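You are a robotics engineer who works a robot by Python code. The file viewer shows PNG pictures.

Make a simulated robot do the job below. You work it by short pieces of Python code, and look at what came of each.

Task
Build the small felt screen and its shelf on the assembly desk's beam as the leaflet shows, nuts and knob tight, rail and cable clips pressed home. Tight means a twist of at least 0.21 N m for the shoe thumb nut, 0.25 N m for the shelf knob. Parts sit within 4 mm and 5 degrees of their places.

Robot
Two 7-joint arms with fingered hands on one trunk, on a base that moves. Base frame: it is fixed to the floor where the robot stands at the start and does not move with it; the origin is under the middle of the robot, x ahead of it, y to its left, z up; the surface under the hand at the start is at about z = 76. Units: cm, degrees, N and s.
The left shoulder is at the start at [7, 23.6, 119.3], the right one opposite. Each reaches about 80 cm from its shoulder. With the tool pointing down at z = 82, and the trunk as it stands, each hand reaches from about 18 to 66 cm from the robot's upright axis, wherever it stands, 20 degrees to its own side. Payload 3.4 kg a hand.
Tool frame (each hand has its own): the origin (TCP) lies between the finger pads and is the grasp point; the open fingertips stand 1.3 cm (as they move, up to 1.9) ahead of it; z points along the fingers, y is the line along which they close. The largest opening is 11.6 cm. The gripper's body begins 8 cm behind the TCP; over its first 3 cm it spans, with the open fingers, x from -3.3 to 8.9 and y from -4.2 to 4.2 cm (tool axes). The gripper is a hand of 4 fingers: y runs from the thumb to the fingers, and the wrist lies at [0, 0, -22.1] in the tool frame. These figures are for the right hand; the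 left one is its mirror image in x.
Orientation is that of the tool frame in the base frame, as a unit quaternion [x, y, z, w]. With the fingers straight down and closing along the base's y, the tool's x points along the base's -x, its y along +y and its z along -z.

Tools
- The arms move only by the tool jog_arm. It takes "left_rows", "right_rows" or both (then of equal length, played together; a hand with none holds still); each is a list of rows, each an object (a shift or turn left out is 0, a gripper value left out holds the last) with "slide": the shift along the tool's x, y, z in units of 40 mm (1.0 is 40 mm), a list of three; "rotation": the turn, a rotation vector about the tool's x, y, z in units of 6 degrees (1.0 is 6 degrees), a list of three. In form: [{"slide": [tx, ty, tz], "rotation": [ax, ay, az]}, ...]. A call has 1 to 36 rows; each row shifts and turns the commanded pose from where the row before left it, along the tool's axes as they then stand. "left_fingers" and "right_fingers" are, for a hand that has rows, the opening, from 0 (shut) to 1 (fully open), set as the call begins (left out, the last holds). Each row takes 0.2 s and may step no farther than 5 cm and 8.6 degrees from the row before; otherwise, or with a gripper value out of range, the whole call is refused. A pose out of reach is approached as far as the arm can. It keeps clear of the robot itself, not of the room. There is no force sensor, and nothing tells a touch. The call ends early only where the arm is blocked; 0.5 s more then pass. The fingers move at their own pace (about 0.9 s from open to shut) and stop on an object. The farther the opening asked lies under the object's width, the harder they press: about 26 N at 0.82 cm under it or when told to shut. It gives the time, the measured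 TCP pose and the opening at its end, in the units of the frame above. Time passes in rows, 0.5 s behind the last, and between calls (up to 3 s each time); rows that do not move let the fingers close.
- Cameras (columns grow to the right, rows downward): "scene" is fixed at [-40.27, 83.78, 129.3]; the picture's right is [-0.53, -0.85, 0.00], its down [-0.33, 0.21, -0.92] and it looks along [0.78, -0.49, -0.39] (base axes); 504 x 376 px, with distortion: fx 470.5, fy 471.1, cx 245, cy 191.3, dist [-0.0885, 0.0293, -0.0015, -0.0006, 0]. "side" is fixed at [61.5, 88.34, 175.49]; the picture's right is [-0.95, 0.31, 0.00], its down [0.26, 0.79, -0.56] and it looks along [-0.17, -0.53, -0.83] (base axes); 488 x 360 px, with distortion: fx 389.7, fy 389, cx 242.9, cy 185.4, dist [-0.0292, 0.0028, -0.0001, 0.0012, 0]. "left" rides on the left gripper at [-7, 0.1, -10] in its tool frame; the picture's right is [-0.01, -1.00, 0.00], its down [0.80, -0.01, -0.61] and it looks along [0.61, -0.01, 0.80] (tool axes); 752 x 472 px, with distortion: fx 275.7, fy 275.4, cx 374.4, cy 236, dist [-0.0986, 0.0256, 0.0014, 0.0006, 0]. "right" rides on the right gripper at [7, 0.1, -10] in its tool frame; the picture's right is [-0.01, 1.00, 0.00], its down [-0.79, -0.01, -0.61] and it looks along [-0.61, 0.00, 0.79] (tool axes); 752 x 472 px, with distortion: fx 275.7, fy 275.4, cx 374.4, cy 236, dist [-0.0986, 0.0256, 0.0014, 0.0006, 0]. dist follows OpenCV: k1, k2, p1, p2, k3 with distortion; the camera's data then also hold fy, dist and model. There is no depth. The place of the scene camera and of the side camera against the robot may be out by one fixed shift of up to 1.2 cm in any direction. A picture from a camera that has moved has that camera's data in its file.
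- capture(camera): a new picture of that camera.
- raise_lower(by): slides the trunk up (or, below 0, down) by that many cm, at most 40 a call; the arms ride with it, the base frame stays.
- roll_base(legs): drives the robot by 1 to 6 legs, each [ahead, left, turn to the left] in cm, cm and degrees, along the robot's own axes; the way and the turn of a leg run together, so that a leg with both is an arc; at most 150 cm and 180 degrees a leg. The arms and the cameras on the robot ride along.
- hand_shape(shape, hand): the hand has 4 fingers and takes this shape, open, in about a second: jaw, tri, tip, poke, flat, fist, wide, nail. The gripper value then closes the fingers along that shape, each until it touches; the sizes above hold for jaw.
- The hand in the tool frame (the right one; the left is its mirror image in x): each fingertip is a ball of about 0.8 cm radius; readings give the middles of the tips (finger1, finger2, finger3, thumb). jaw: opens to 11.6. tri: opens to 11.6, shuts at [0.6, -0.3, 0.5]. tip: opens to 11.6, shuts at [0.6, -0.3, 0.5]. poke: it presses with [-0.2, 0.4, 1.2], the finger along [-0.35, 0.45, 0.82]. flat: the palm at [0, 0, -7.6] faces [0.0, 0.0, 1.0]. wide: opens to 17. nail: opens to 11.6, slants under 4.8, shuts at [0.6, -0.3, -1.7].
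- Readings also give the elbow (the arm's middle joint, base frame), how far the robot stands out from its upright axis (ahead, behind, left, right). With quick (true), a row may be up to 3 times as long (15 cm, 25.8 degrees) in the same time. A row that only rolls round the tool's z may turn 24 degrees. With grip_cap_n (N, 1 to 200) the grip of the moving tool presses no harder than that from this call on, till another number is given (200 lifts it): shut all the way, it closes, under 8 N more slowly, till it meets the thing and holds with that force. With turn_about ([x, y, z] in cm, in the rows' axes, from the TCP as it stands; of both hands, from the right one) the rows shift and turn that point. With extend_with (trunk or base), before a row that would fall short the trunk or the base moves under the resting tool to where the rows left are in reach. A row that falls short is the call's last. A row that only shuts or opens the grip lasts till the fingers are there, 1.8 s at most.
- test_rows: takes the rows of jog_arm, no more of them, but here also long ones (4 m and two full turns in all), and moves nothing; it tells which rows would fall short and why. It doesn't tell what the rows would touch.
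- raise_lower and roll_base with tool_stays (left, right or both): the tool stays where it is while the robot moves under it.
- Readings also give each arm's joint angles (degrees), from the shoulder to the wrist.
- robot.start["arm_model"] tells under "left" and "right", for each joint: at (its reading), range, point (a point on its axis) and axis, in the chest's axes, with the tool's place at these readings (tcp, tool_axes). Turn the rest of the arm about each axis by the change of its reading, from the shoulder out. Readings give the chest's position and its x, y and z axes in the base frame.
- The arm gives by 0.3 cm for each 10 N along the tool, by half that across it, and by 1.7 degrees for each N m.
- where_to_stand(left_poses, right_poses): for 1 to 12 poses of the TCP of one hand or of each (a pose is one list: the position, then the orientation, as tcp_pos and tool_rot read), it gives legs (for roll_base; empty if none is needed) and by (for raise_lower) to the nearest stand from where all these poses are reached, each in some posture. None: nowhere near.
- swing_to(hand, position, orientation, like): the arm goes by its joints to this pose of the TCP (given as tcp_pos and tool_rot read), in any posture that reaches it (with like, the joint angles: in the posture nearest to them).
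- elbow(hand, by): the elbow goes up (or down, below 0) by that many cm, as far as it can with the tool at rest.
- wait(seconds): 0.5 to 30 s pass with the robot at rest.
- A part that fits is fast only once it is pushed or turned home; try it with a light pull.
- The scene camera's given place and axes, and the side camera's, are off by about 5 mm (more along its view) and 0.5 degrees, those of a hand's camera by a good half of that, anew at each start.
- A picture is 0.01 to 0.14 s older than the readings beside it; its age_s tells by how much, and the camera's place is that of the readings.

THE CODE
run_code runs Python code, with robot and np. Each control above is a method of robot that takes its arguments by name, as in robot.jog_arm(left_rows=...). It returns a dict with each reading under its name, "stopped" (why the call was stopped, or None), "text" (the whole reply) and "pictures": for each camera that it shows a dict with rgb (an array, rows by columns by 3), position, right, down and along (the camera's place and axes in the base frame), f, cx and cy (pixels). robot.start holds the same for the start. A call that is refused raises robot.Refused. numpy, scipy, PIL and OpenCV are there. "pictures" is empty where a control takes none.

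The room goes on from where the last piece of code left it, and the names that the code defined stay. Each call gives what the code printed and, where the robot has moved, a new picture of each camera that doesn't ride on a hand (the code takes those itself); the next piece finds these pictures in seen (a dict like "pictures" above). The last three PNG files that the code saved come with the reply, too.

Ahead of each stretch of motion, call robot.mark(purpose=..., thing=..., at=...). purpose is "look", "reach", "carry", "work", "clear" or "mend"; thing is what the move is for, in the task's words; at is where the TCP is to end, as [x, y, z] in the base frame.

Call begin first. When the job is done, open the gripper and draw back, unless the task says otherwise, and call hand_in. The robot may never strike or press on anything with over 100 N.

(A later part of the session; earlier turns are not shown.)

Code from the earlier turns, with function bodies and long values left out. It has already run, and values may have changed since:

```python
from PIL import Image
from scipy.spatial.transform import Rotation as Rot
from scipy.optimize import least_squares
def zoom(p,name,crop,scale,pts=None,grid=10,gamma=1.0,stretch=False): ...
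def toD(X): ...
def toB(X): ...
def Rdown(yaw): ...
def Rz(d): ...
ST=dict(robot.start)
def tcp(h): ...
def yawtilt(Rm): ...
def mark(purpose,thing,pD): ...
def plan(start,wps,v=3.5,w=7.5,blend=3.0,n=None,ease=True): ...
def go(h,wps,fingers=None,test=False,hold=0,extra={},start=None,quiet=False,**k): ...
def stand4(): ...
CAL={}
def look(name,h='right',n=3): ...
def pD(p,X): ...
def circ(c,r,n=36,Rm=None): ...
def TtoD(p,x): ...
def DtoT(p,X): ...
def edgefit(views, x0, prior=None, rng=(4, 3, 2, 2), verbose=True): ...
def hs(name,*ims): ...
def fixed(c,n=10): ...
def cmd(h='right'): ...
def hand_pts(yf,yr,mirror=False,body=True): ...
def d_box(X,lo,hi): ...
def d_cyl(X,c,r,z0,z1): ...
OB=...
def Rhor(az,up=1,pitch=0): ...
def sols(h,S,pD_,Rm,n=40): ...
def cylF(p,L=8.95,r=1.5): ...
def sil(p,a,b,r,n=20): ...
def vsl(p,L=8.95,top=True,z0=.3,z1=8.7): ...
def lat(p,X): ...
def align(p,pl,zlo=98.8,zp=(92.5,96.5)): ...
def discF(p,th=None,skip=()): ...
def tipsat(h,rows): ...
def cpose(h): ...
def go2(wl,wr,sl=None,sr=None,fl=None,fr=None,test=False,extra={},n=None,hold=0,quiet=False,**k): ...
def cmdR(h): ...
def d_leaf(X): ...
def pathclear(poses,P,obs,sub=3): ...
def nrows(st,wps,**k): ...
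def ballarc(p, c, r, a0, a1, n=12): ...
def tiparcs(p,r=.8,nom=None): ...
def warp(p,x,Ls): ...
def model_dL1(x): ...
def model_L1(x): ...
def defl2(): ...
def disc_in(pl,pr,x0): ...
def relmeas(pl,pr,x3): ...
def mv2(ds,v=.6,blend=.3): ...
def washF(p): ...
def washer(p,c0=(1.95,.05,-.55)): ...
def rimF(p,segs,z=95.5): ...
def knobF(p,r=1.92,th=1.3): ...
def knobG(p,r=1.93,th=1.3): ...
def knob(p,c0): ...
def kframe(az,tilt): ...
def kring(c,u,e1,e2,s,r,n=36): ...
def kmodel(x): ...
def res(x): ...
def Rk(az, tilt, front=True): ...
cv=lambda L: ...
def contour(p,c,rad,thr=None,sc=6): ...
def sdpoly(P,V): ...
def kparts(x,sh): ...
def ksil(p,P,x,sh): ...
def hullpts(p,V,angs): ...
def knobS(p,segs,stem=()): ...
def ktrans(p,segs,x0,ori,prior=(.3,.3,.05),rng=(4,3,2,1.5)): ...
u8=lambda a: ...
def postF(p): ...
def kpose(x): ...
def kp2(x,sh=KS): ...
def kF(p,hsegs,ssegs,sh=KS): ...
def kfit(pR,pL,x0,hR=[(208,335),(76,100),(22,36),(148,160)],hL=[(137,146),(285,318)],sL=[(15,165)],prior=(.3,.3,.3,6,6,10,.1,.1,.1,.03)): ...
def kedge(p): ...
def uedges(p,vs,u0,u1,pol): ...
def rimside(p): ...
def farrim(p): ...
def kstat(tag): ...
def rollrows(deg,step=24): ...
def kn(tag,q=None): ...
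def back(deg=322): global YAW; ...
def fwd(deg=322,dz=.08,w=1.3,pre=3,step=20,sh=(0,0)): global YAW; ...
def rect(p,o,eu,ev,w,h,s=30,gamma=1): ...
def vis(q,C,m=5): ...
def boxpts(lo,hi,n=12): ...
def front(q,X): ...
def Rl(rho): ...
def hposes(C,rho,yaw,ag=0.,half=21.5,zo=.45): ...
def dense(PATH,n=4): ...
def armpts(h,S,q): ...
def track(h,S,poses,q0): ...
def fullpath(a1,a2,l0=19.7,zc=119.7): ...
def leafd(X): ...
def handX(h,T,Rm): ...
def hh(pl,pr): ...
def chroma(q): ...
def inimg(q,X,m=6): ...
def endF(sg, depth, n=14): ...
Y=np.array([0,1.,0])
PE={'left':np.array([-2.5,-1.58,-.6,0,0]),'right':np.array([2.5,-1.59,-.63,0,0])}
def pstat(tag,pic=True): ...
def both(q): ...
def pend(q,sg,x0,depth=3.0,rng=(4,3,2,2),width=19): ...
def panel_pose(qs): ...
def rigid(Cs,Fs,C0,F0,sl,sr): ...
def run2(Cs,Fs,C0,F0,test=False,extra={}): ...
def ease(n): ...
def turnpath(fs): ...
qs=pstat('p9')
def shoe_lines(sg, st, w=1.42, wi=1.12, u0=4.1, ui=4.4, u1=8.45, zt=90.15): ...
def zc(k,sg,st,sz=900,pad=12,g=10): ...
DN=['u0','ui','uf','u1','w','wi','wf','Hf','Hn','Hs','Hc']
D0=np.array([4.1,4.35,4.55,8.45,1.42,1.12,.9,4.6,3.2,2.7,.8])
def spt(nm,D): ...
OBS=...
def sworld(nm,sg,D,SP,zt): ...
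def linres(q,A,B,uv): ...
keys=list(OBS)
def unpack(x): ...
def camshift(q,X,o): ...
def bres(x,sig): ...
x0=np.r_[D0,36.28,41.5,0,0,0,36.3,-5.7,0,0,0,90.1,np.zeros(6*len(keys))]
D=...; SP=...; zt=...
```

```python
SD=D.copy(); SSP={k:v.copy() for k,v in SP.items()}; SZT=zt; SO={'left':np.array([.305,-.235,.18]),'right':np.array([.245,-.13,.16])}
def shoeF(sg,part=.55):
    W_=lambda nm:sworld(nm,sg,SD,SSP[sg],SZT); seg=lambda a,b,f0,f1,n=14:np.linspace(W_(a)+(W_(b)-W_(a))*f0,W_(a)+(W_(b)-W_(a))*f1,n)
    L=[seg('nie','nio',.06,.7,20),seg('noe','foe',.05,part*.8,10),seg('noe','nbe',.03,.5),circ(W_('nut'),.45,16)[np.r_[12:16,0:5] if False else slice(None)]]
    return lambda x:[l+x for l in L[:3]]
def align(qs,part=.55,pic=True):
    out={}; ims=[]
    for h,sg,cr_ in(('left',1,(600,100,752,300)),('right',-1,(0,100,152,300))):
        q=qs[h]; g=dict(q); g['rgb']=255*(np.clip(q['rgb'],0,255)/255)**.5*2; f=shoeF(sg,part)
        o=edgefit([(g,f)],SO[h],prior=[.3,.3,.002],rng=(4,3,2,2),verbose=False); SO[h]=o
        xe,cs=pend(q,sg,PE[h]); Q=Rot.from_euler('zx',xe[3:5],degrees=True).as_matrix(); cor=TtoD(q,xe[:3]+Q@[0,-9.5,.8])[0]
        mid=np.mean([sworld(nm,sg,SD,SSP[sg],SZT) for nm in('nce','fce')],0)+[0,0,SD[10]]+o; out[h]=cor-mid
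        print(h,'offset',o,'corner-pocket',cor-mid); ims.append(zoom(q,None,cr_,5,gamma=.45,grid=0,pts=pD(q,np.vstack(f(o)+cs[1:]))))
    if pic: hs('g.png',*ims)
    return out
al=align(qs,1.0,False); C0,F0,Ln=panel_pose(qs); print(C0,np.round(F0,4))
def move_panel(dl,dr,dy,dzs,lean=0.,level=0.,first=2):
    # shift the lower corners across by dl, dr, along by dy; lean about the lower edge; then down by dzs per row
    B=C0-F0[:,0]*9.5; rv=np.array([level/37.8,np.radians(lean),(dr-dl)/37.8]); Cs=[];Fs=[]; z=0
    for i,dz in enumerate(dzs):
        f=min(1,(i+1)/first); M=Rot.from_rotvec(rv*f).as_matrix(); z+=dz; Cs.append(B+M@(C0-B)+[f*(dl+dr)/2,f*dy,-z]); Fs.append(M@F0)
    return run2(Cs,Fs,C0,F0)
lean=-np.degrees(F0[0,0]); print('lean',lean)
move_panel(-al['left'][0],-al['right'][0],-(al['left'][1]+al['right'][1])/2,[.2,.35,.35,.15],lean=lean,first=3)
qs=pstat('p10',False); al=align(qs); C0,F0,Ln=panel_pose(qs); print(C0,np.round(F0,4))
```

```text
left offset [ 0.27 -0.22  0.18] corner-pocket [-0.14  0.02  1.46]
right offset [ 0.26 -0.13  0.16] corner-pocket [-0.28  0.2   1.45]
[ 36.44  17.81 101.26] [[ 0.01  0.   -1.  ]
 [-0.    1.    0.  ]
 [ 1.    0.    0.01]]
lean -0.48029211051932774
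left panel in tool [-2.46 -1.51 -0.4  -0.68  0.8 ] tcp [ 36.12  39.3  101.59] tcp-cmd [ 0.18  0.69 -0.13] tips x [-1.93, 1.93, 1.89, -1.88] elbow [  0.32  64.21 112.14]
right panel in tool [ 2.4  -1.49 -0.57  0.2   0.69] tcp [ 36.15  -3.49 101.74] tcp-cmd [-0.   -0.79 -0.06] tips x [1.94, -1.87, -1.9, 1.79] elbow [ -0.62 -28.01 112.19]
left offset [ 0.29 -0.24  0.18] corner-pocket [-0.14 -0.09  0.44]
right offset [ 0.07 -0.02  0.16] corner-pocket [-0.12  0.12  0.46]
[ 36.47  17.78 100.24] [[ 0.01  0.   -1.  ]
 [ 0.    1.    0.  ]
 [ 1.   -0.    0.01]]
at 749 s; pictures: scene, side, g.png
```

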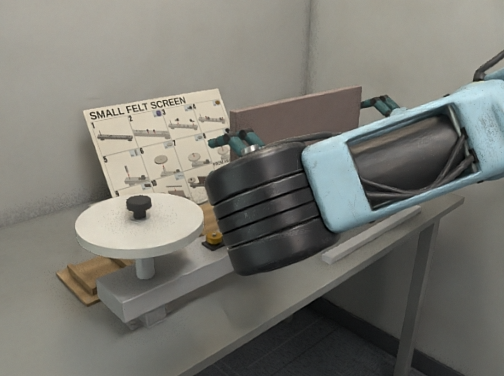

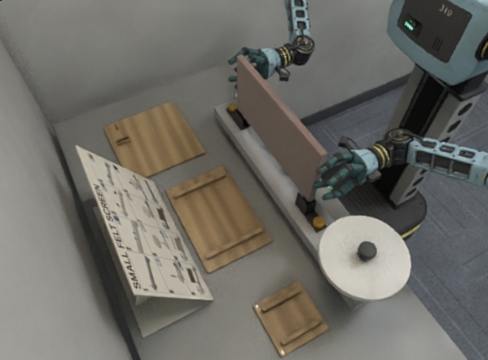

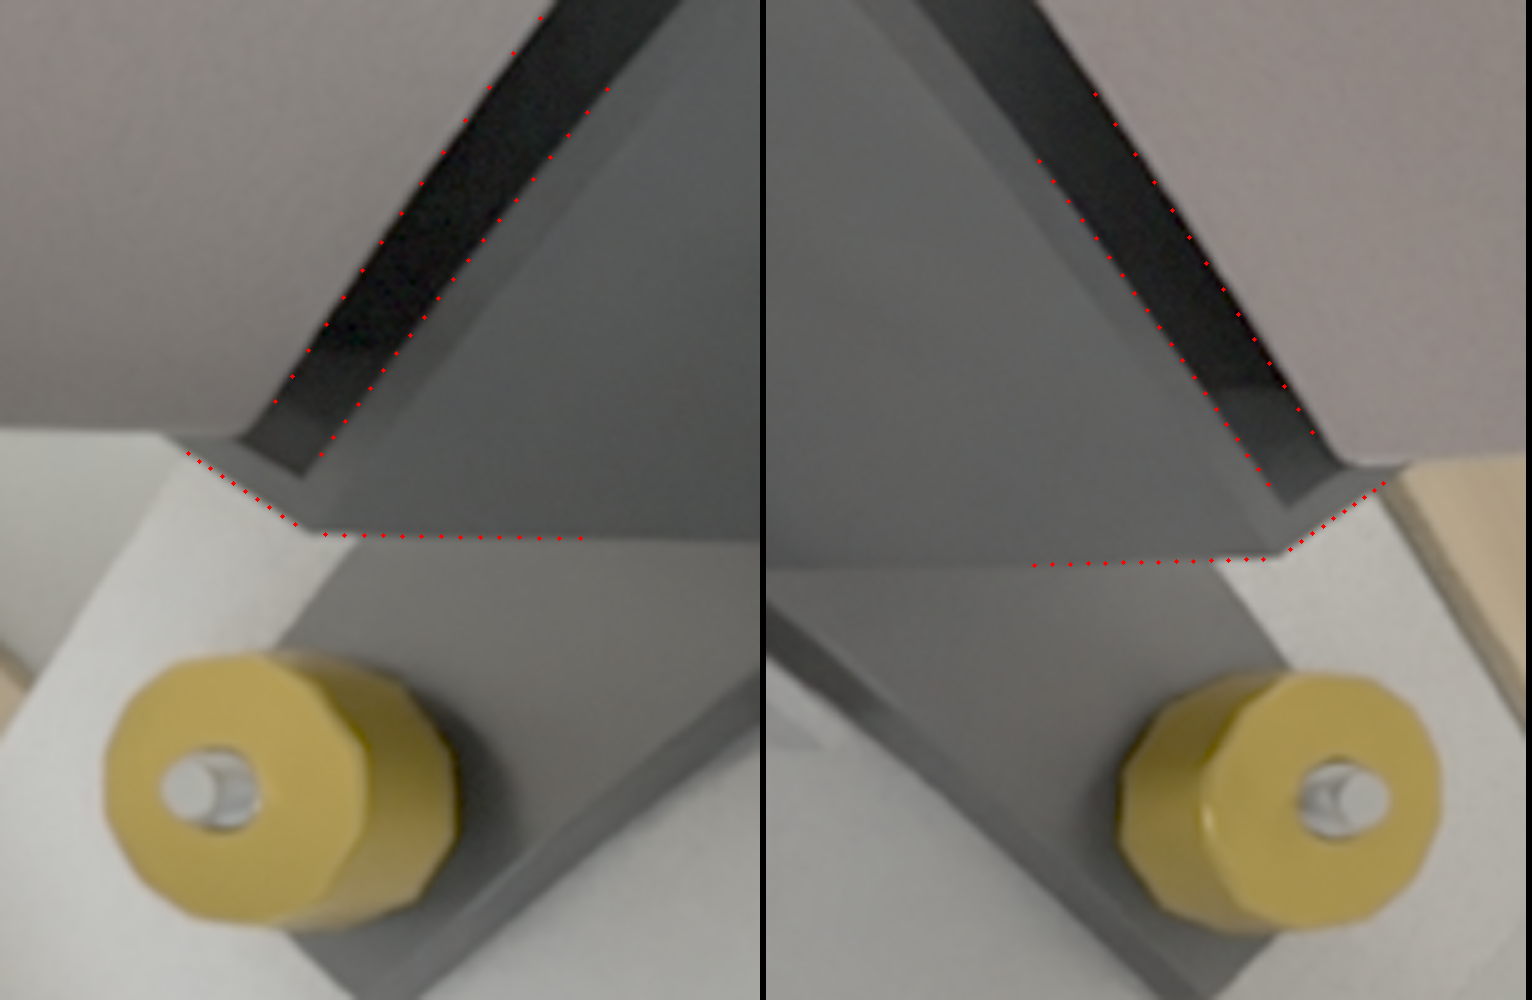

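```python
move_panel(.11,.1,0,[.15,.25,.35,.35,.3,.15],lean=-.2,first=2)
qs=pstat('p11',False); C0,F0,Ln=panel_pose(qs); print(C0,np.round(F0,4))
hs('g.png',zoom(qs['left'],None,(552,60,752,300),4,gamma=.45,grid=0),zoom(qs['right'],None,(0,60,200,300),4,gamma=.45,grid=0))
```

```text
left panel in tool [-2.45 -1.45 -0.41 -0.76  1.28] tcp [ 36.16  39.39 100.3 ] tcp-cmd [0.18 0.77 0.13] tips x [-1.93, 1.93, 1.89, -1.77] elbow [  0.26  64.   111.07]
right panel in tool [ 2.37 -1.37 -0.45  0.77  1.29] tcp [ 36.3   -3.49 100.06] tcp-cmd [ 0.09 -0.77 -0.22] tips x [1.94, -1.87, -1.9, 1.92] elbow [ -0.76 -27.56 111.07]
[36.59 17.77 98.81] [[ 0.01 -0.   -1.  ]
 [-0.    1.   -0.  ]
 [ 1.    0.    0.01]]
at 750 s; pictures: scene, side, g.png
```

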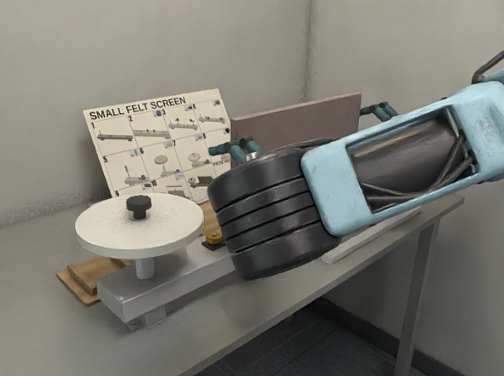

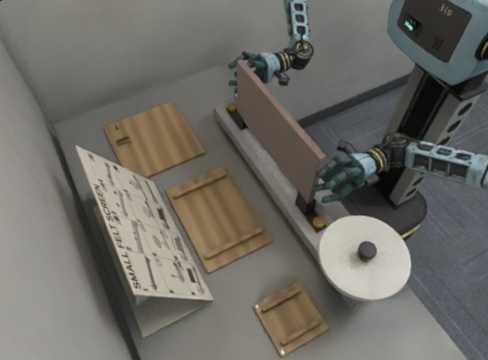

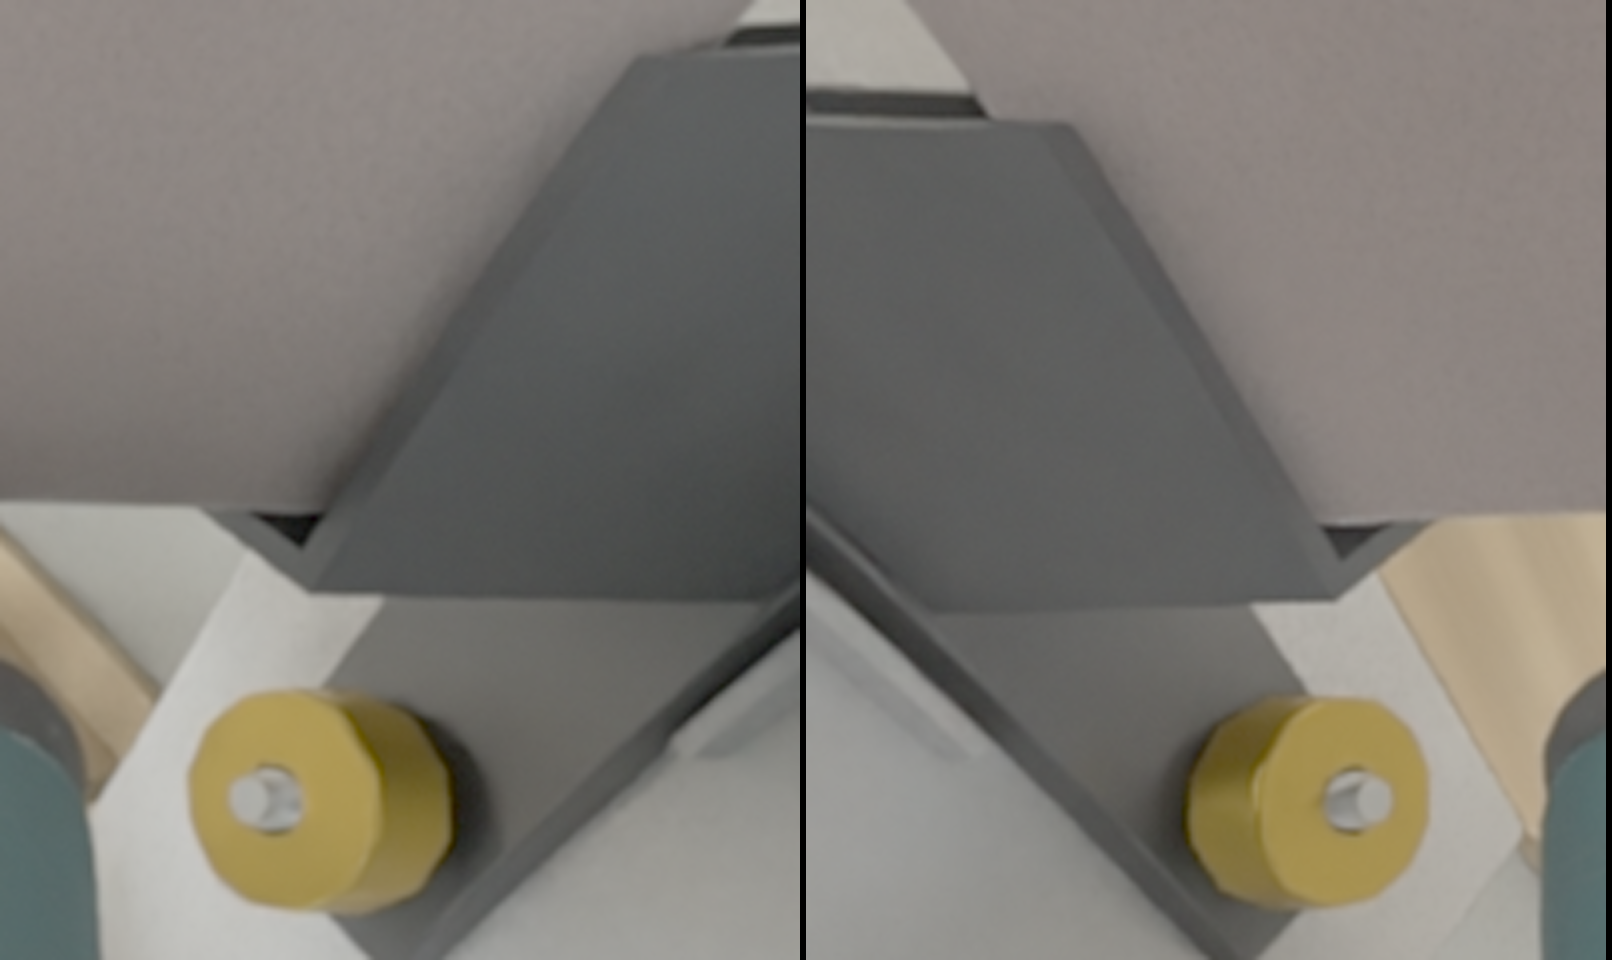

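```python
def d2(): 
    for h in('left','right'): t=tcp(h)[0]; print(h,t,'tcp-cmd',t-cmd(h),yawtilt(Rl(-90)@tcp(h)[1]))
mark('carry','felt panel',tcp('right')[0]-[0,0,3.5])
mv2([[0,0,-2.0]],v=.5); d2()
```

```text
left [36.06 39.36 98.13] tcp-cmd [ 0.06  0.76 -0.04] [  0.64   1.02 -90.11]
right [36.31 -3.54 98.19] tcp-cmd [ 0.08 -0.81 -0.08] [  0.51  -0.13 -89.89]
at 752 s; pictures: scene, side
```

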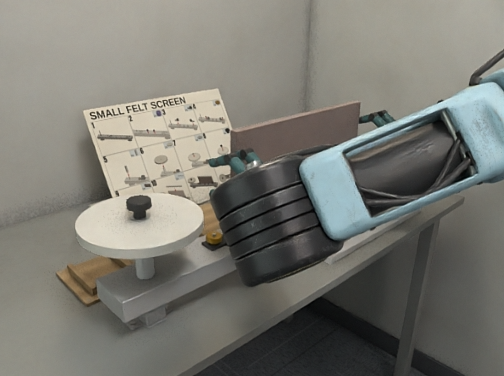

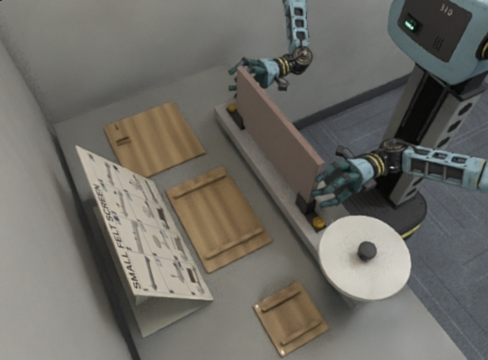

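```python
mv2([[0,0,-1.85]],v=.4); d2()
qs={h:look('p12'+h,h,n=6) for h in('left','right')}
hs('g.png',*[zoom(qs[h],None,(0,0,752,472),1.3,gamma=.6,grid=0) for h in qs])
```

```text
left [36.16 39.34 96.54] tcp-cmd [0.12 0.73 0.24] [  0.54   1.02 -90.23]
right [36.36 -3.46 96.49] tcp-cmd [ 0.13 -0.77  0.13] [  0.75  -0.24 -89.99]
at 754 s; pictures: scene, side, g.png
```

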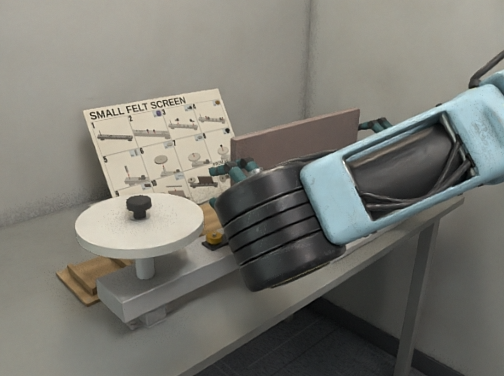

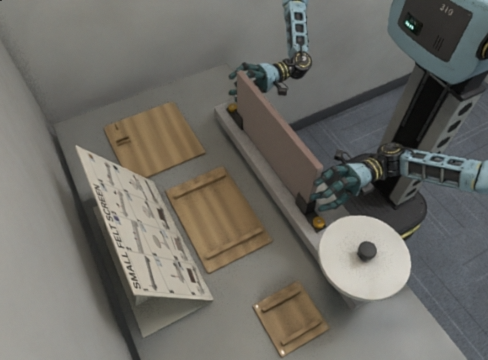

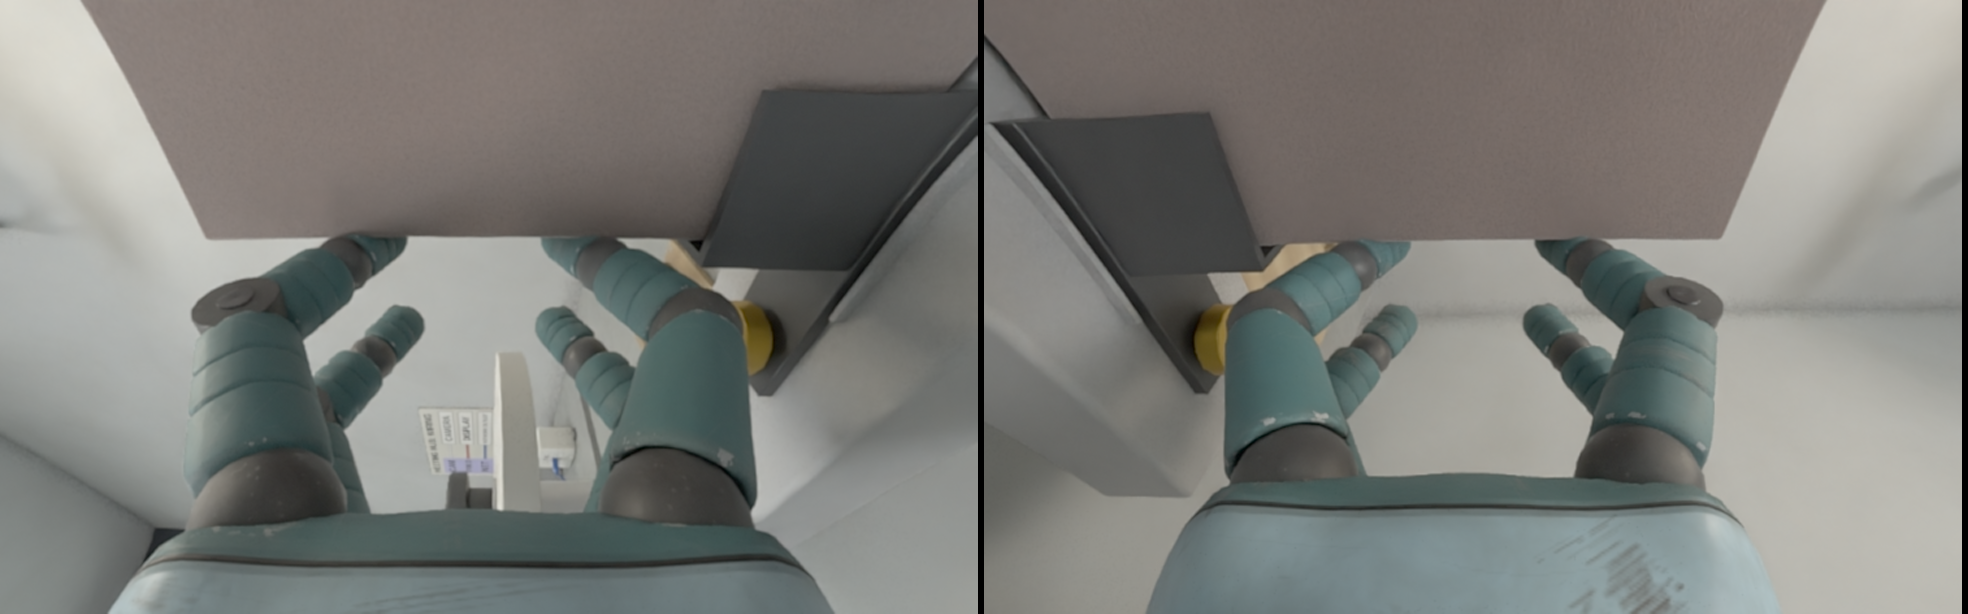

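```python
sl=cpose('left'); sr=cpose('right'); Z=np.array([0,0,1.])
wl=[(sl[0]+Y*1.0+Z*.2,sl[1]),(sl[0]+Y*2.3+Z*.25,sl[1])]; wr=[(sr[0]-Y*1.0+Z*.2,sr[1]),(sr[0]-Y*2.3+Z*.25,sr[1])]
mark('clear','felt panel',wr[-1][0])
go2(wl,wr,sl,sr,v=.6,blend=.2,quiet=True); d2()
qs={h:look('p13'+h,h,n=6) for h in('left','right')}
hs('g.png',*[zoom(qs[h],None,(0,0,752,472),1.3,gamma=.6,grid=0) for h in qs])
for nm,C in(('Lend',np.array([[25.9,18.8,77.2],[28.2,18.8,77.2]])),('Rend',np.array([[25.9,-19.7,77.2],[28.2,-19.7,77.2]]))):
    o=[]
    for k,q in CAL.items():
        if 'along' in q and vis(q,C)==1:
            uv=pD(q,C).mean(0)
            if uv[1]>165 and abs(uv[0]-374)<215 and q['rgb'].shape[1]==752: continue
            o.append((round(float(np.linalg.norm(toD(q['position'])-C.mean(0)))),k,np.round(toD(q['position'])).astype(int).tolist()))
    print(nm,sorted(o)[:25])
```

```text
left [35.99 40.81 96.44] tcp-cmd [-0.02 -0.12 -0.13] [  0.71   0.39 -90.16]
right [36.14 -4.96 96.63] tcp-cmd [-0.12  0.06 -0.04] [  0.76   0.45 -90.1 ]
Lend [(20, 'R10', [33, 18, 96]), (20, 'R11', [33, 18, 96]), (20, 'R9', [33, 18, 96]), (21, 'R8', [33, 18, 97]), (22, 'R13', [33, 18, 99]), (22, 'R14', [33, 18, 99]), (23, 'R12', [33, 18, 99]), (23, 'R23', [31, 7, 97]), (23, 'R26', [31, 7, 96]), (23, 'R27', [31, 7, 96]), (24, 'R22', [31, 7, 98]), (24, 'R24', [31, 7, 98]), (24, 'R25', [31, 7, 98]), (26, 'R7', [33, 17, 102]), (28, 'R21', [31, 6, 102]), (36, 'sL1', [40, 38, 104]), (37, 'sv7', [54, -2, 92]), (38, 'sv8', [54, -2, 95]), (39, 'sv6', [54, -2, 96]), (42, 'w6', [55, 7, 107]), (48, 'R4', [62, -12, 89]), (48, 'R5', [62, -12, 88]), (49, 'R6', [62, -12, 91]), (51, 'R3', [62, -13, 97]), (51, 'kov', [27, 57, 111])]
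Rend [(27, 'n10a', [32, -2, 97]), (27, 'n11a', [32, -2, 97]), (27, 'n12a', [32, -2, 98]), (27, 'n13a', [32, -2, 98]), (27, 'n14a', [32, -2, 98]), (27, 'n15a', [32, -2, 98]), (27, 'n16a', [32, -2, 98]), (27, 'n17a', [32, -2, 97]), (27, 'n19a', [32, -2, 98]), (27, 'n19g', [32, -2, 98]), (27, 'n1a', [32, -2, 98]), (27, 'n2a', [32, -2, 98]), (27, 'n3a', [32, -2, 98]), (27, 'n4a', [32, -2, 98]), (27, 'n5a', [32, -2, 98]), (27, 'n6a', [32, -2, 98]), (27, 'n7a', [32, -2, 97]), (27, 'n8a', [32, -2, 97]), (27, 'n9a', [32, -2, 97]), (28, 'R49', [32, -2, 99]), (28, 'R50', [32, -2, 98]), (28, 'R51', [33, -2, 98]), (29, 'R48', [32, -2, 100]), (33, 'R47', [33, -2, 105]), (41, 'R28', [57, -3, 99])]
at 756 s; pictures: scene, side, g.png
```

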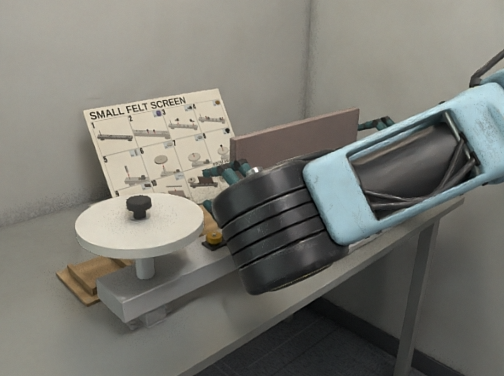

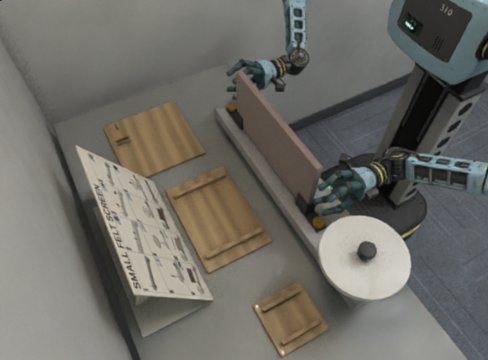

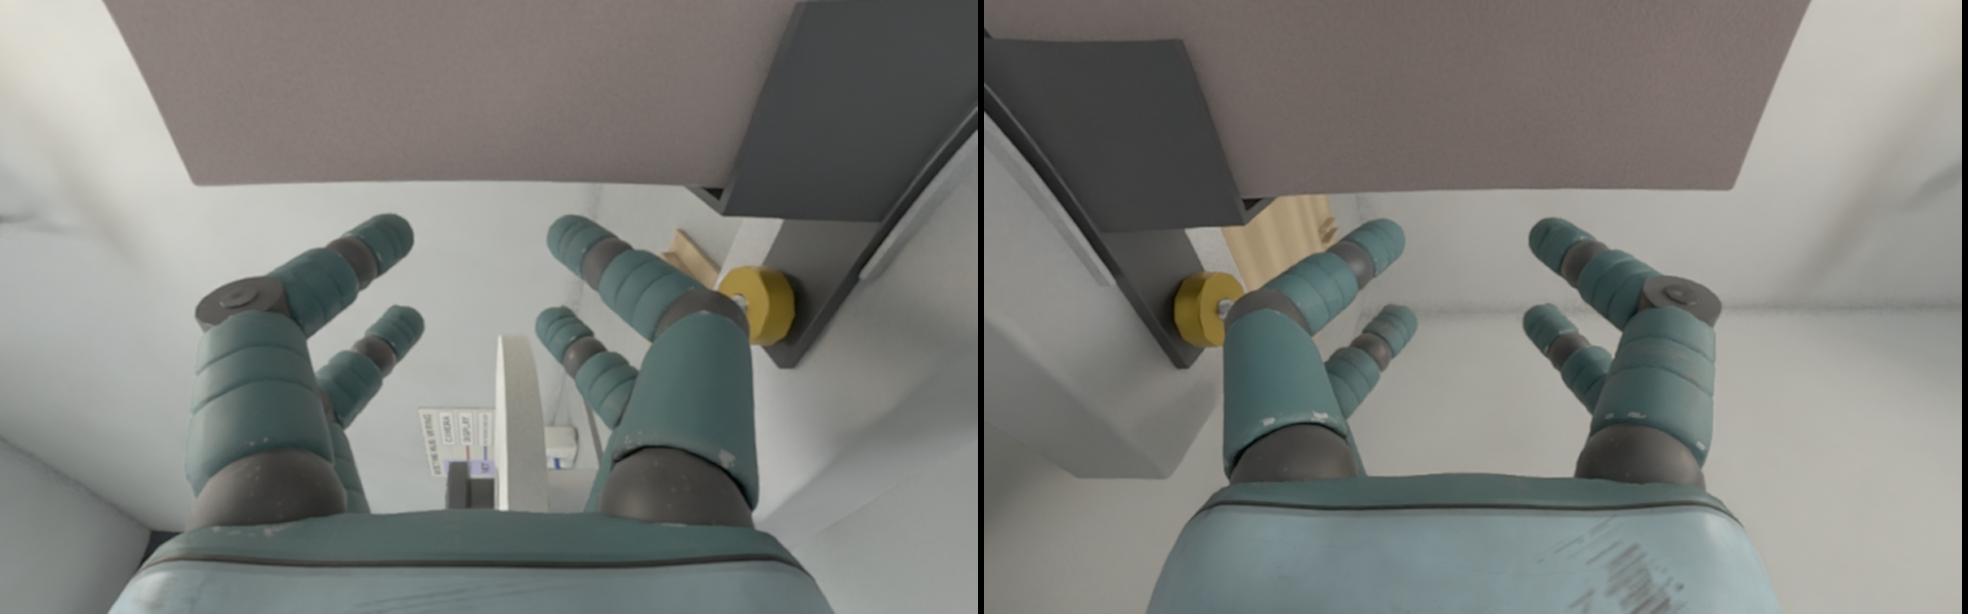

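```python
RB=boxpts([25.9,-19.7,76.25],[28.2,18.8,77.4],2)
def zr(k,X,rad=4.5,sz=600,pts=None,gamma=.8):
    q=CAL[k]; c_=pD(q,X)[0]; r_=rad*q['f']/((toB(np.array(X))-q['position'])@np.array(q['along'])); im=zoom(q,None,(c_[0]-r_,c_[1]-r_,c_[0]+r_,c_[1]+r_),sz/2/r_,gamma=gamma,grid=10,pts=None if pts is None else pD(q,front(q,pts)),stretch=True)[:sz,:sz]
    return np.pad(im,((0,sz-im.shape[0]),(0,sz-im.shape[1]),(0,0)))
CAL['Snow']=fixed('scene',20)
ims=[zr('R9',[27,18.8,77],pts=RB),zr('sL1',[27,18.8,77],pts=RB),zr('kov',[27,18.8,77],pts=RB),zr('S0',[27,18.8,77],pts=RB),zr('n10a',[27,-19.7,77],pts=RB),zr('R47',[27,-19.7,77],pts=RB)]
Image.fromarray(np.vstack([np.hstack(ims[:3]),np.hstack(ims[3:])])).save('h.png')
```

```text
at 756 s; pictures: h.png
```

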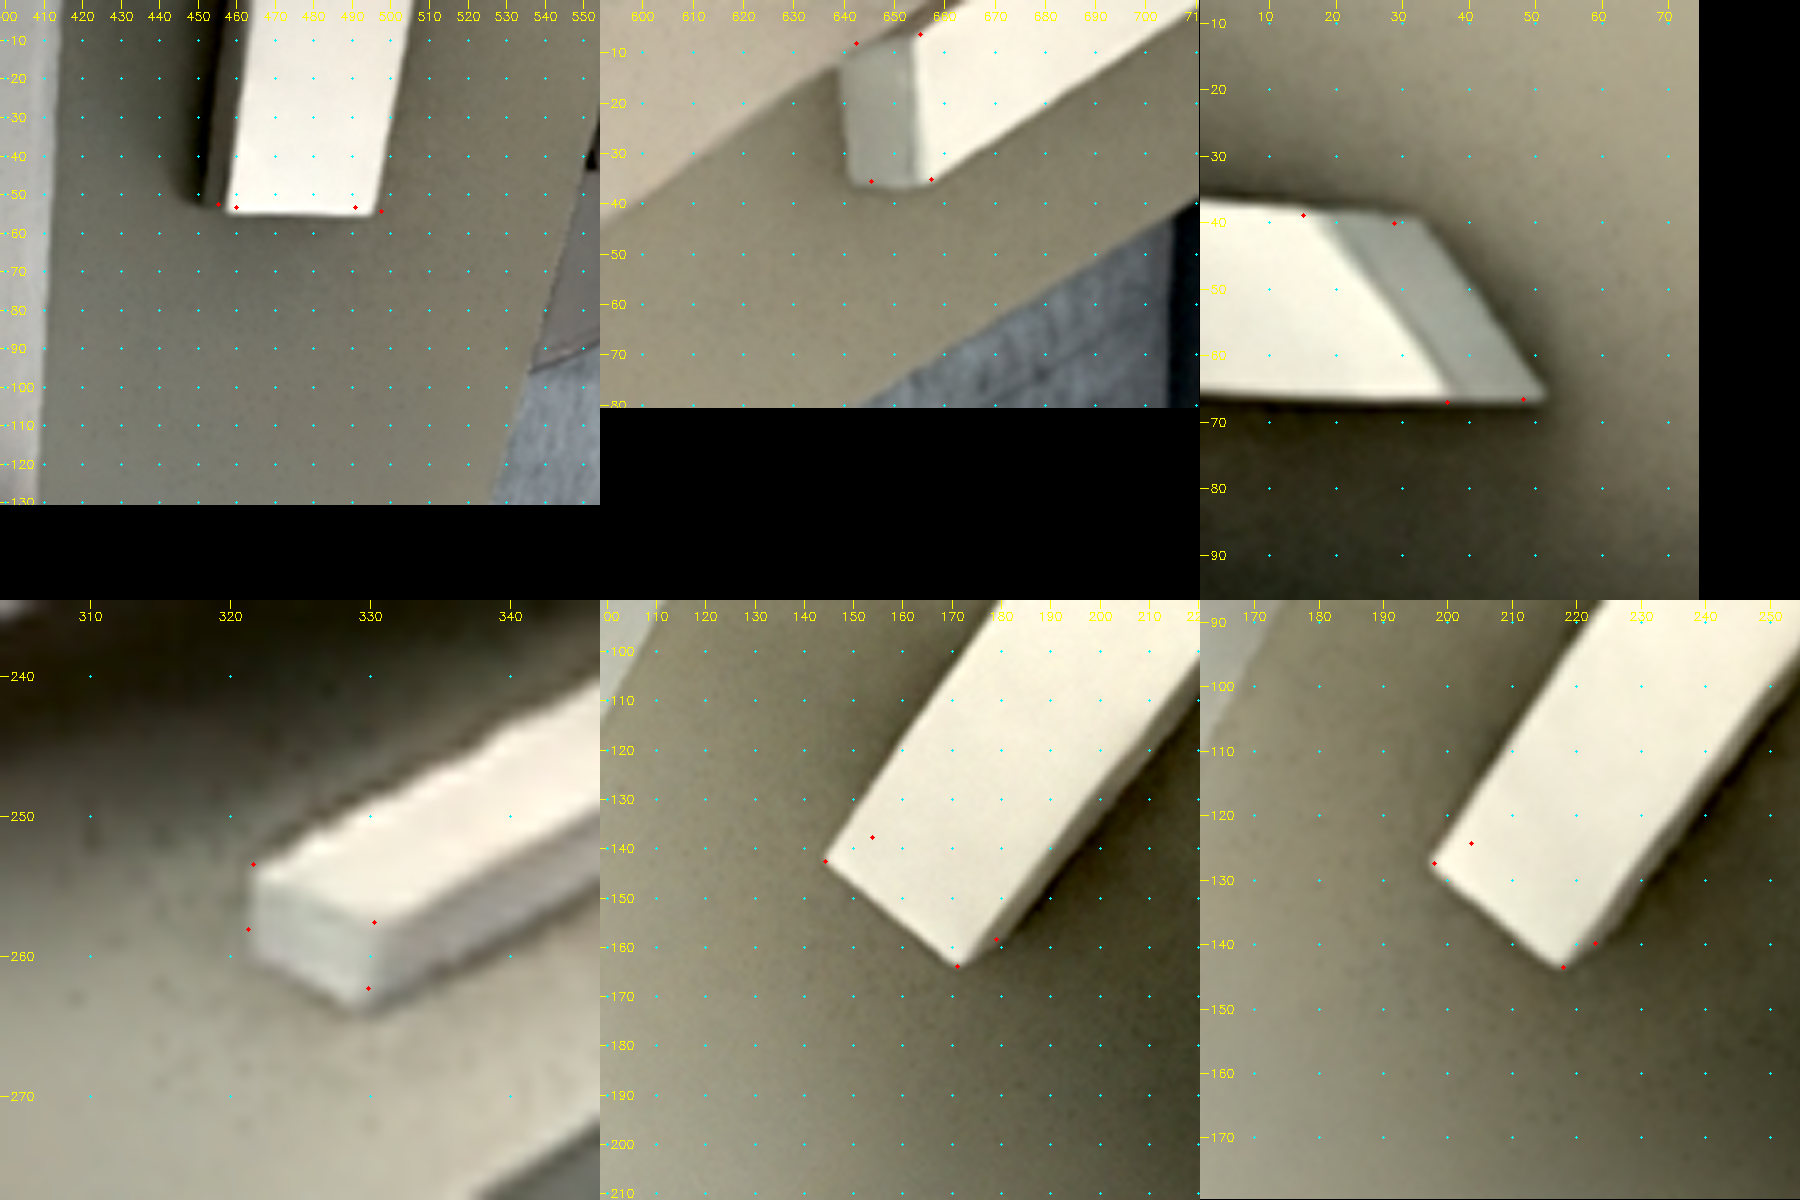

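```python
OB['panelU']=lambda X:d_box(X,[35.4,-1.2,85.4],[37.4,37.0,104.8]); OB['clips']=lambda X:np.minimum(d_cyl(X,[33.4,12.95],1.3,84.9,87),d_cyl(X,[33.4,22.97],1.3,84.9,87))
sl=cpose('left'); sr=cpose('right')
def RLt(p,y,sg): return Rl(90*(1-p))@Rdown(-90+sg*180*y)
wr=[(np.array([34,-8.5,96.6]),RLt(.08,.03,1)),(np.array([30.5,-13.5,95]),RLt(.4,.33,1)),(np.array([28,-15.6,91.5]),RLt(.75,.67,1)),(np.array([27.05,-15.6,85.5]),RLt(1,1,1))]
wl=[(np.array([31,41,97]),RLt(.1,.03,-1)),(np.array([26,35,96.5]),RLt(.4,.33,-1)),(np.array([24.5,24,92.5]),RLt(.75,.67,-1)),(np.array([24.7,14.8,86.5]),RLt(1,1,-1))]
n=max(nrows(sl,wl,v=3,w=7.8),nrows(sr,wr,v=3,w=7.8)); print(n)
PL=plan(sl,wl,n=n,v=3,w=7.8); PR=plan(sr,wr,n=n,v=3,w=7.8)
obs=['panelU','shelf','knob','beam','shoeL','shoeR','clips','table']
print(pathclear(PL,hand_pts(2.9,2.9,True),obs)); print(pathclear(PR,hand_pts(2.9,2.9),obs)); print(min(hh(a,b) for a,b in zip(PL,PR)))
for h,P_ in(('left',PL),('right',PR)):
    tr=track(h,stand4(),P_,ST[h+'_joint angles']); print(h,[np.round(t[0]).astype(int).tolist() for t in tr[::7]+[tr[-1]]],np.round(tr[-1][2]),max(t[1] for t in tr))
go2(wl,wr,sl,sr,v=3,w=7.8,test=True);
```

```text
29
{'panelU': (1.18, 0), 'shelf': (2.73, 0), 'knob': (10.72, 0), 'beam': (3.57, 28), 'shoeL': (2.01, 0), 'shoeR': (10.15, 28), 'clips': (2.62, 28), 'table': (8.65, 28)}
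{'panelU': (1.34, 0), 'shelf': (43.9, 0), 'knob': (51.78, 0), 'beam': (2.97, 28), 'shoeL': (31.15, 0), 'shoeR': (2.01, 0), 'clips': (13.25, 0), 'table': (7.65, 28)}
18.507089340020624
left [[54, 59, -96, 113, -46, -66, 118], [67, 69, -100, 137, -10, -66, 63], [82, 53, -102, 134, 31, -74, 10], [89, 29, -103, 111, 65, -75, -42], [83, 8, -102, 80, 85, -75, -104], [82, 7, -102, 77, 85, -76, -108]] [ 13.  42. 116.] 0.000249047756479201
right [[54, 59, -95, 112, -46, -63, 118], [68, 80, -100, 126, -11, -42, 63], [82, 84, -101, 123, 44, -42, -25], [87, 74, -103, 110, 73, -60, -90], [85, 61, -105, 92, 87, -70, -146], [85, 60, -106, 91, 87, -70, -149]] [  1. -28. 118.] 0.00046419554825389837
29 every row is in reach
left fingertips at the last pose, as now bent (base frame): [[18.2, 20.6, 86.1], [19.0, 16.8, 86.0], [24.7, 17.9, 86.0], [24.0, 21.6, 86.0]]
right fingertips at the last pose, as now bent (base frame): [[27.1, -12.5, 85.1], [26.3, -8.8, 85.1], [32.0, -7.7, 85.0], [32.7, -11.5, 85.0]]
at 756 s; pictures: scene, side
```

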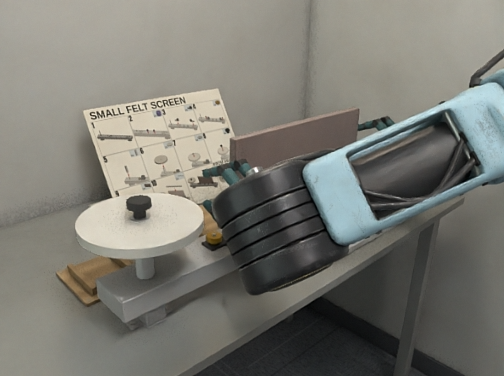

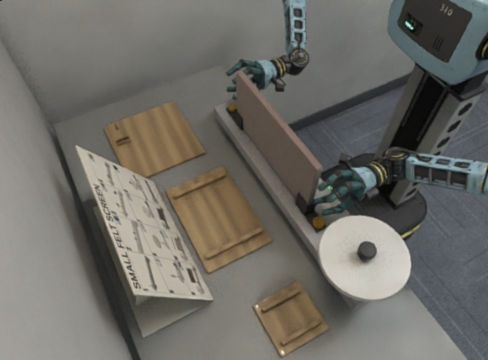

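```python
mark('reach','rail',[27.05,-15.6,77.85])
go2(wl,wr,sl,sr,v=3,w=7.8,fl=3.4,fr=3.4)
qs={h:look('r1'+h,h,n=6) for h in('left','right')}
RB=boxpts([25.9,-19.7,76.2],[28.2,18.95,77.6],14); BB=boxpts([32,-10.4,80.7],[40.7,63.3,84.93],30); DE=np.linspace([22,-38,76.25],[22,60,76.25],40)
hs('g.png',*[zoom(qs[h],None,(0,0,752,472),1.3,gamma=.8,grid=0,pts=pD(qs[h],front(qs[h],np.vstack([RB,BB,DE])))) for h in qs])
```

```text
left t 763.1 pD [24.54 14.75 86.35] rpy [ 0.09  0.07 89.74] w 3.4 q [84.3, 7.3, -104.1, 79.8, 86.9, -74.3, -105.9] elbow [ 13.84  42.28 116.96] chest z 120.42
right t 763.1 pD [ 27.12 -15.61  85.37] rpy [ 0.    0.   90.15] w 3.32 q [84.1, 61.4, -104.5, 93.1, 85.7, -70.5, -147.8] elbow [  1.   -28.19 118.21] chest z 120.42
at 763 s; pictures: scene, side, g.png
```

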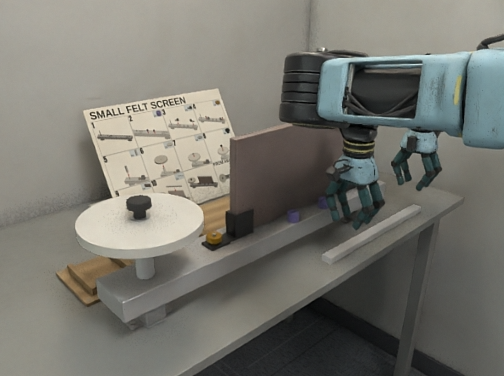

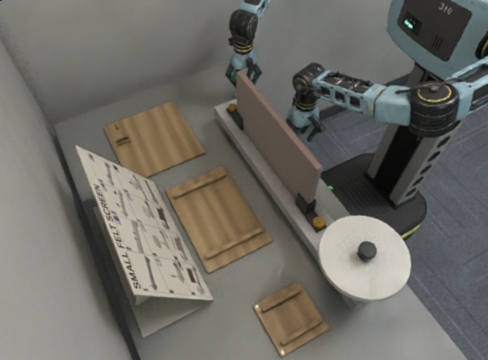

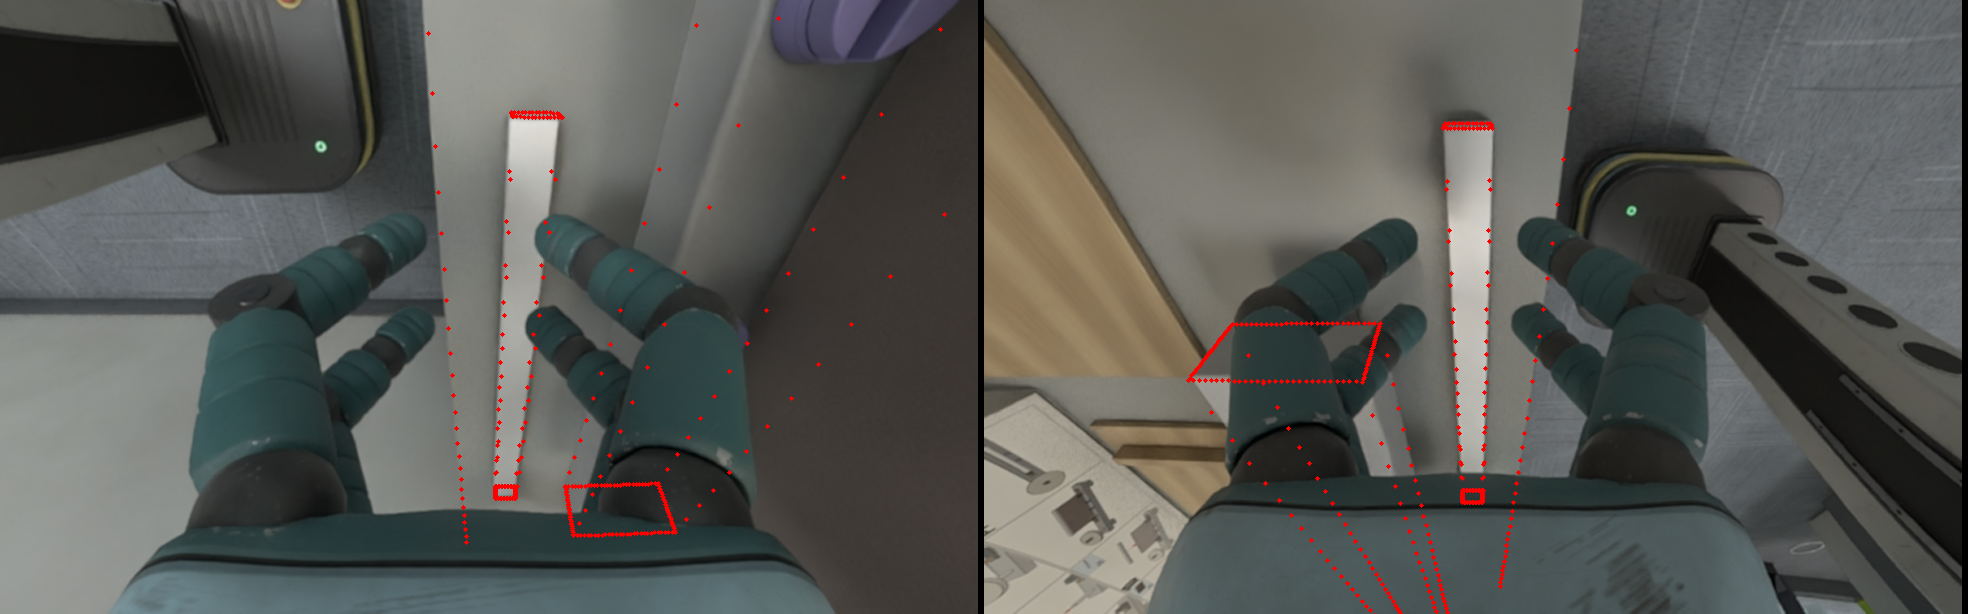

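```python
def railF(sg,d0=.3,d1=14,n=30):
    # x: a_mid,l_end,z_top,yaw,width ; sg=+1 left end
    def f(x):
        Q=Rz(x[3]); c=np.array(x[:3]); w=x[4]/2
        L=[np.linspace([-w+.25,0,0],[w-.25,0,0],10),np.linspace([-w,-sg*d0,0],[-w,-sg*d1,0],n),np.linspace([w,-sg*d0,0],[w,-sg*d1,0],n)]
        return [c+l@Q.T for l in L]
    return f
x1=edgefit([(qs['right'],railF(-1,.3,22))],[27.05,-19.7,77.6,0,2.3],prior=[.5,.5,.001,1,.2])
x2=edgefit([(qs['left'],railF(1,.3,4.5))],[27.05,18.95,77.6,0,2.3],prior=[.5,.5,.001,1,.2])
qRa=qs['right']
s=cpose('right'); e_=tcp('right')[0]-s[0]
tgt=np.array([x1[0],x1[1]+4.2,79.6]); print(tgt,e_)
go('right',[(tgt,Rdown(90))],start=s,v=1.8)
qRb=look('r2R',n=6)
x3=edgefit([(qRb,railF(-1,.3,14))],x1,prior=[.5,.5,.001,1,.2])
x4=edgefit([(qRa,railF(-1,.3,22)),(qRb,railF(-1,.3,14))],x1,prior=[.5,.5,.5,1,.2])
print('in tool',DtoT(qRb,x3[:3]),tcp('right')[0]-cmd('right'),ST['right_fingertips'])
zoom(qRb,'g.png',(250,40,500,340),3.4,gamma=.8,grid=0,pts=pD(qRb,np.vstack(railF(-1)(x3))));
```

```text
fit [27.019, -19.757, 77.6, -0.119, 2.305] sd [0.008, 0.008, 0.001, 0.04, 0.009] med px 0.12
fit [26.888, 18.837, 77.6, -0.376, 2.341] sd [0.008, 0.007, 0.001, 0.18, 0.008] med px 0.13
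[ 27.02 -15.56  79.6 ] [ 0.1  -0.03 -0.13]
right t 764.7 pD [ 27.13 -15.56  79.63] rpy [ 0.    0.   90.06] w 3.32 q [77.1, 57.2, -105.4, 86.8, 83.7, -63.5, -148.5] elbow [  2.31 -26.98 116.22] chest z 120.42
fit [27.028, -19.871, 77.6, -0.174, 2.282] sd [0.006, 0.007, 0.001, 0.045, 0.006] med px 0.12
fit [27.036, -19.593, 76.557, -0.111, 2.46] sd [0.005, 0.034, 0.158, 0.033, 0.027] med px 0.13
in tool [4.36 0.05 2.06] [ 0.11 -0.01  0.03] [[1.91, 2.54, 0.51], [-1.85, 2.44, 0.49], [-1.95, -2.5, 0.54], [1.9, -2.5, 0.45]]
at 765 s; pictures: scene, side, g.png
```

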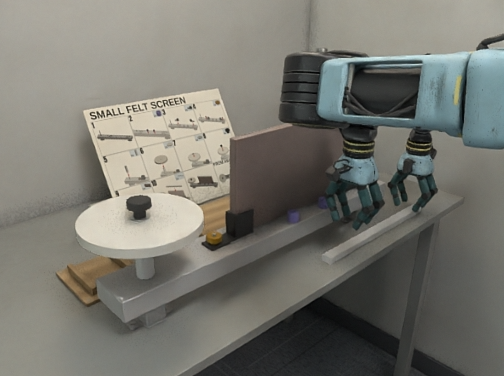

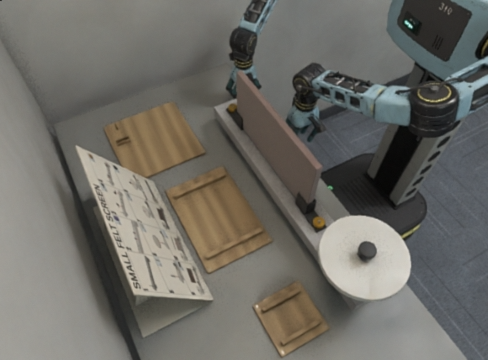

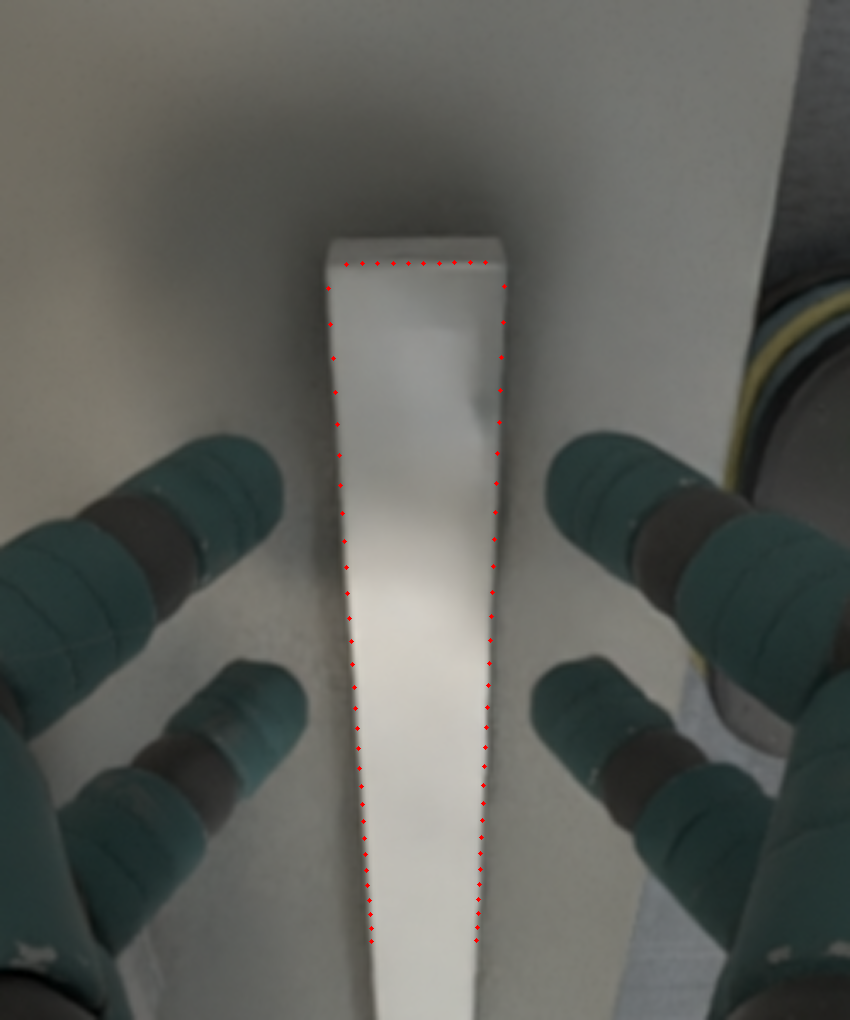

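```python
s=cpose('right'); go('right',[(s[0]+[-.05,0,77.72-s[0][2]],s[1])],start=s,v=.6)
qRc=look('r3R',n=6); x5=edgefit([(qRc,railF(-1,.3,14))],x3,prior=[.5,.5,.3,1,.001])
print('in tool',DtoT(qRc,x5[:3]),tcp('right')[0]-cmd('right'),ST['right_fingertips'])
qL_=look('r3L','left',n=8); c_=pD(qL_,tcp('right')[0])[0]; sc=fixed('scene',16); c2=pD(sc,tcp('right')[0])[0]
hs('g.png',zoom(qRc,None,(250,60,500,340),3.2,gamma=.8,grid=0,pts=pD(qRc,np.vstack(railF(-1)(x5)))),zoom(qL_,None,(c_[0]-40,c_[1]-30,c_[0]+40,c_[1]+30),10,grid=0,gamma=.8))
```

```text
right t 766.2 pD [ 27.06 -15.53  77.72] rpy [ 0.    0.   90.15] w 3.32 q [74.6, 55.6, -105.6, 84.1, 83.2, -61.1, -149.1] elbow [  2.72 -26.7  114.85] chest z 120.42
fit [27.046, -19.893, 77.615, -0.226, 2.282] sd [0.006, 0.01, 0.028, 0.043, 0.001] med px 0.13
in tool [4.31 0.01 0.07] [0.03 0.03 0.02] [[1.91, 2.54, 0.51], [-1.85, 2.44, 0.49], [-1.95, -2.5, 0.54], [1.9, -2.5, 0.45]]
at 766 s; pictures: scene, side, g.png
```

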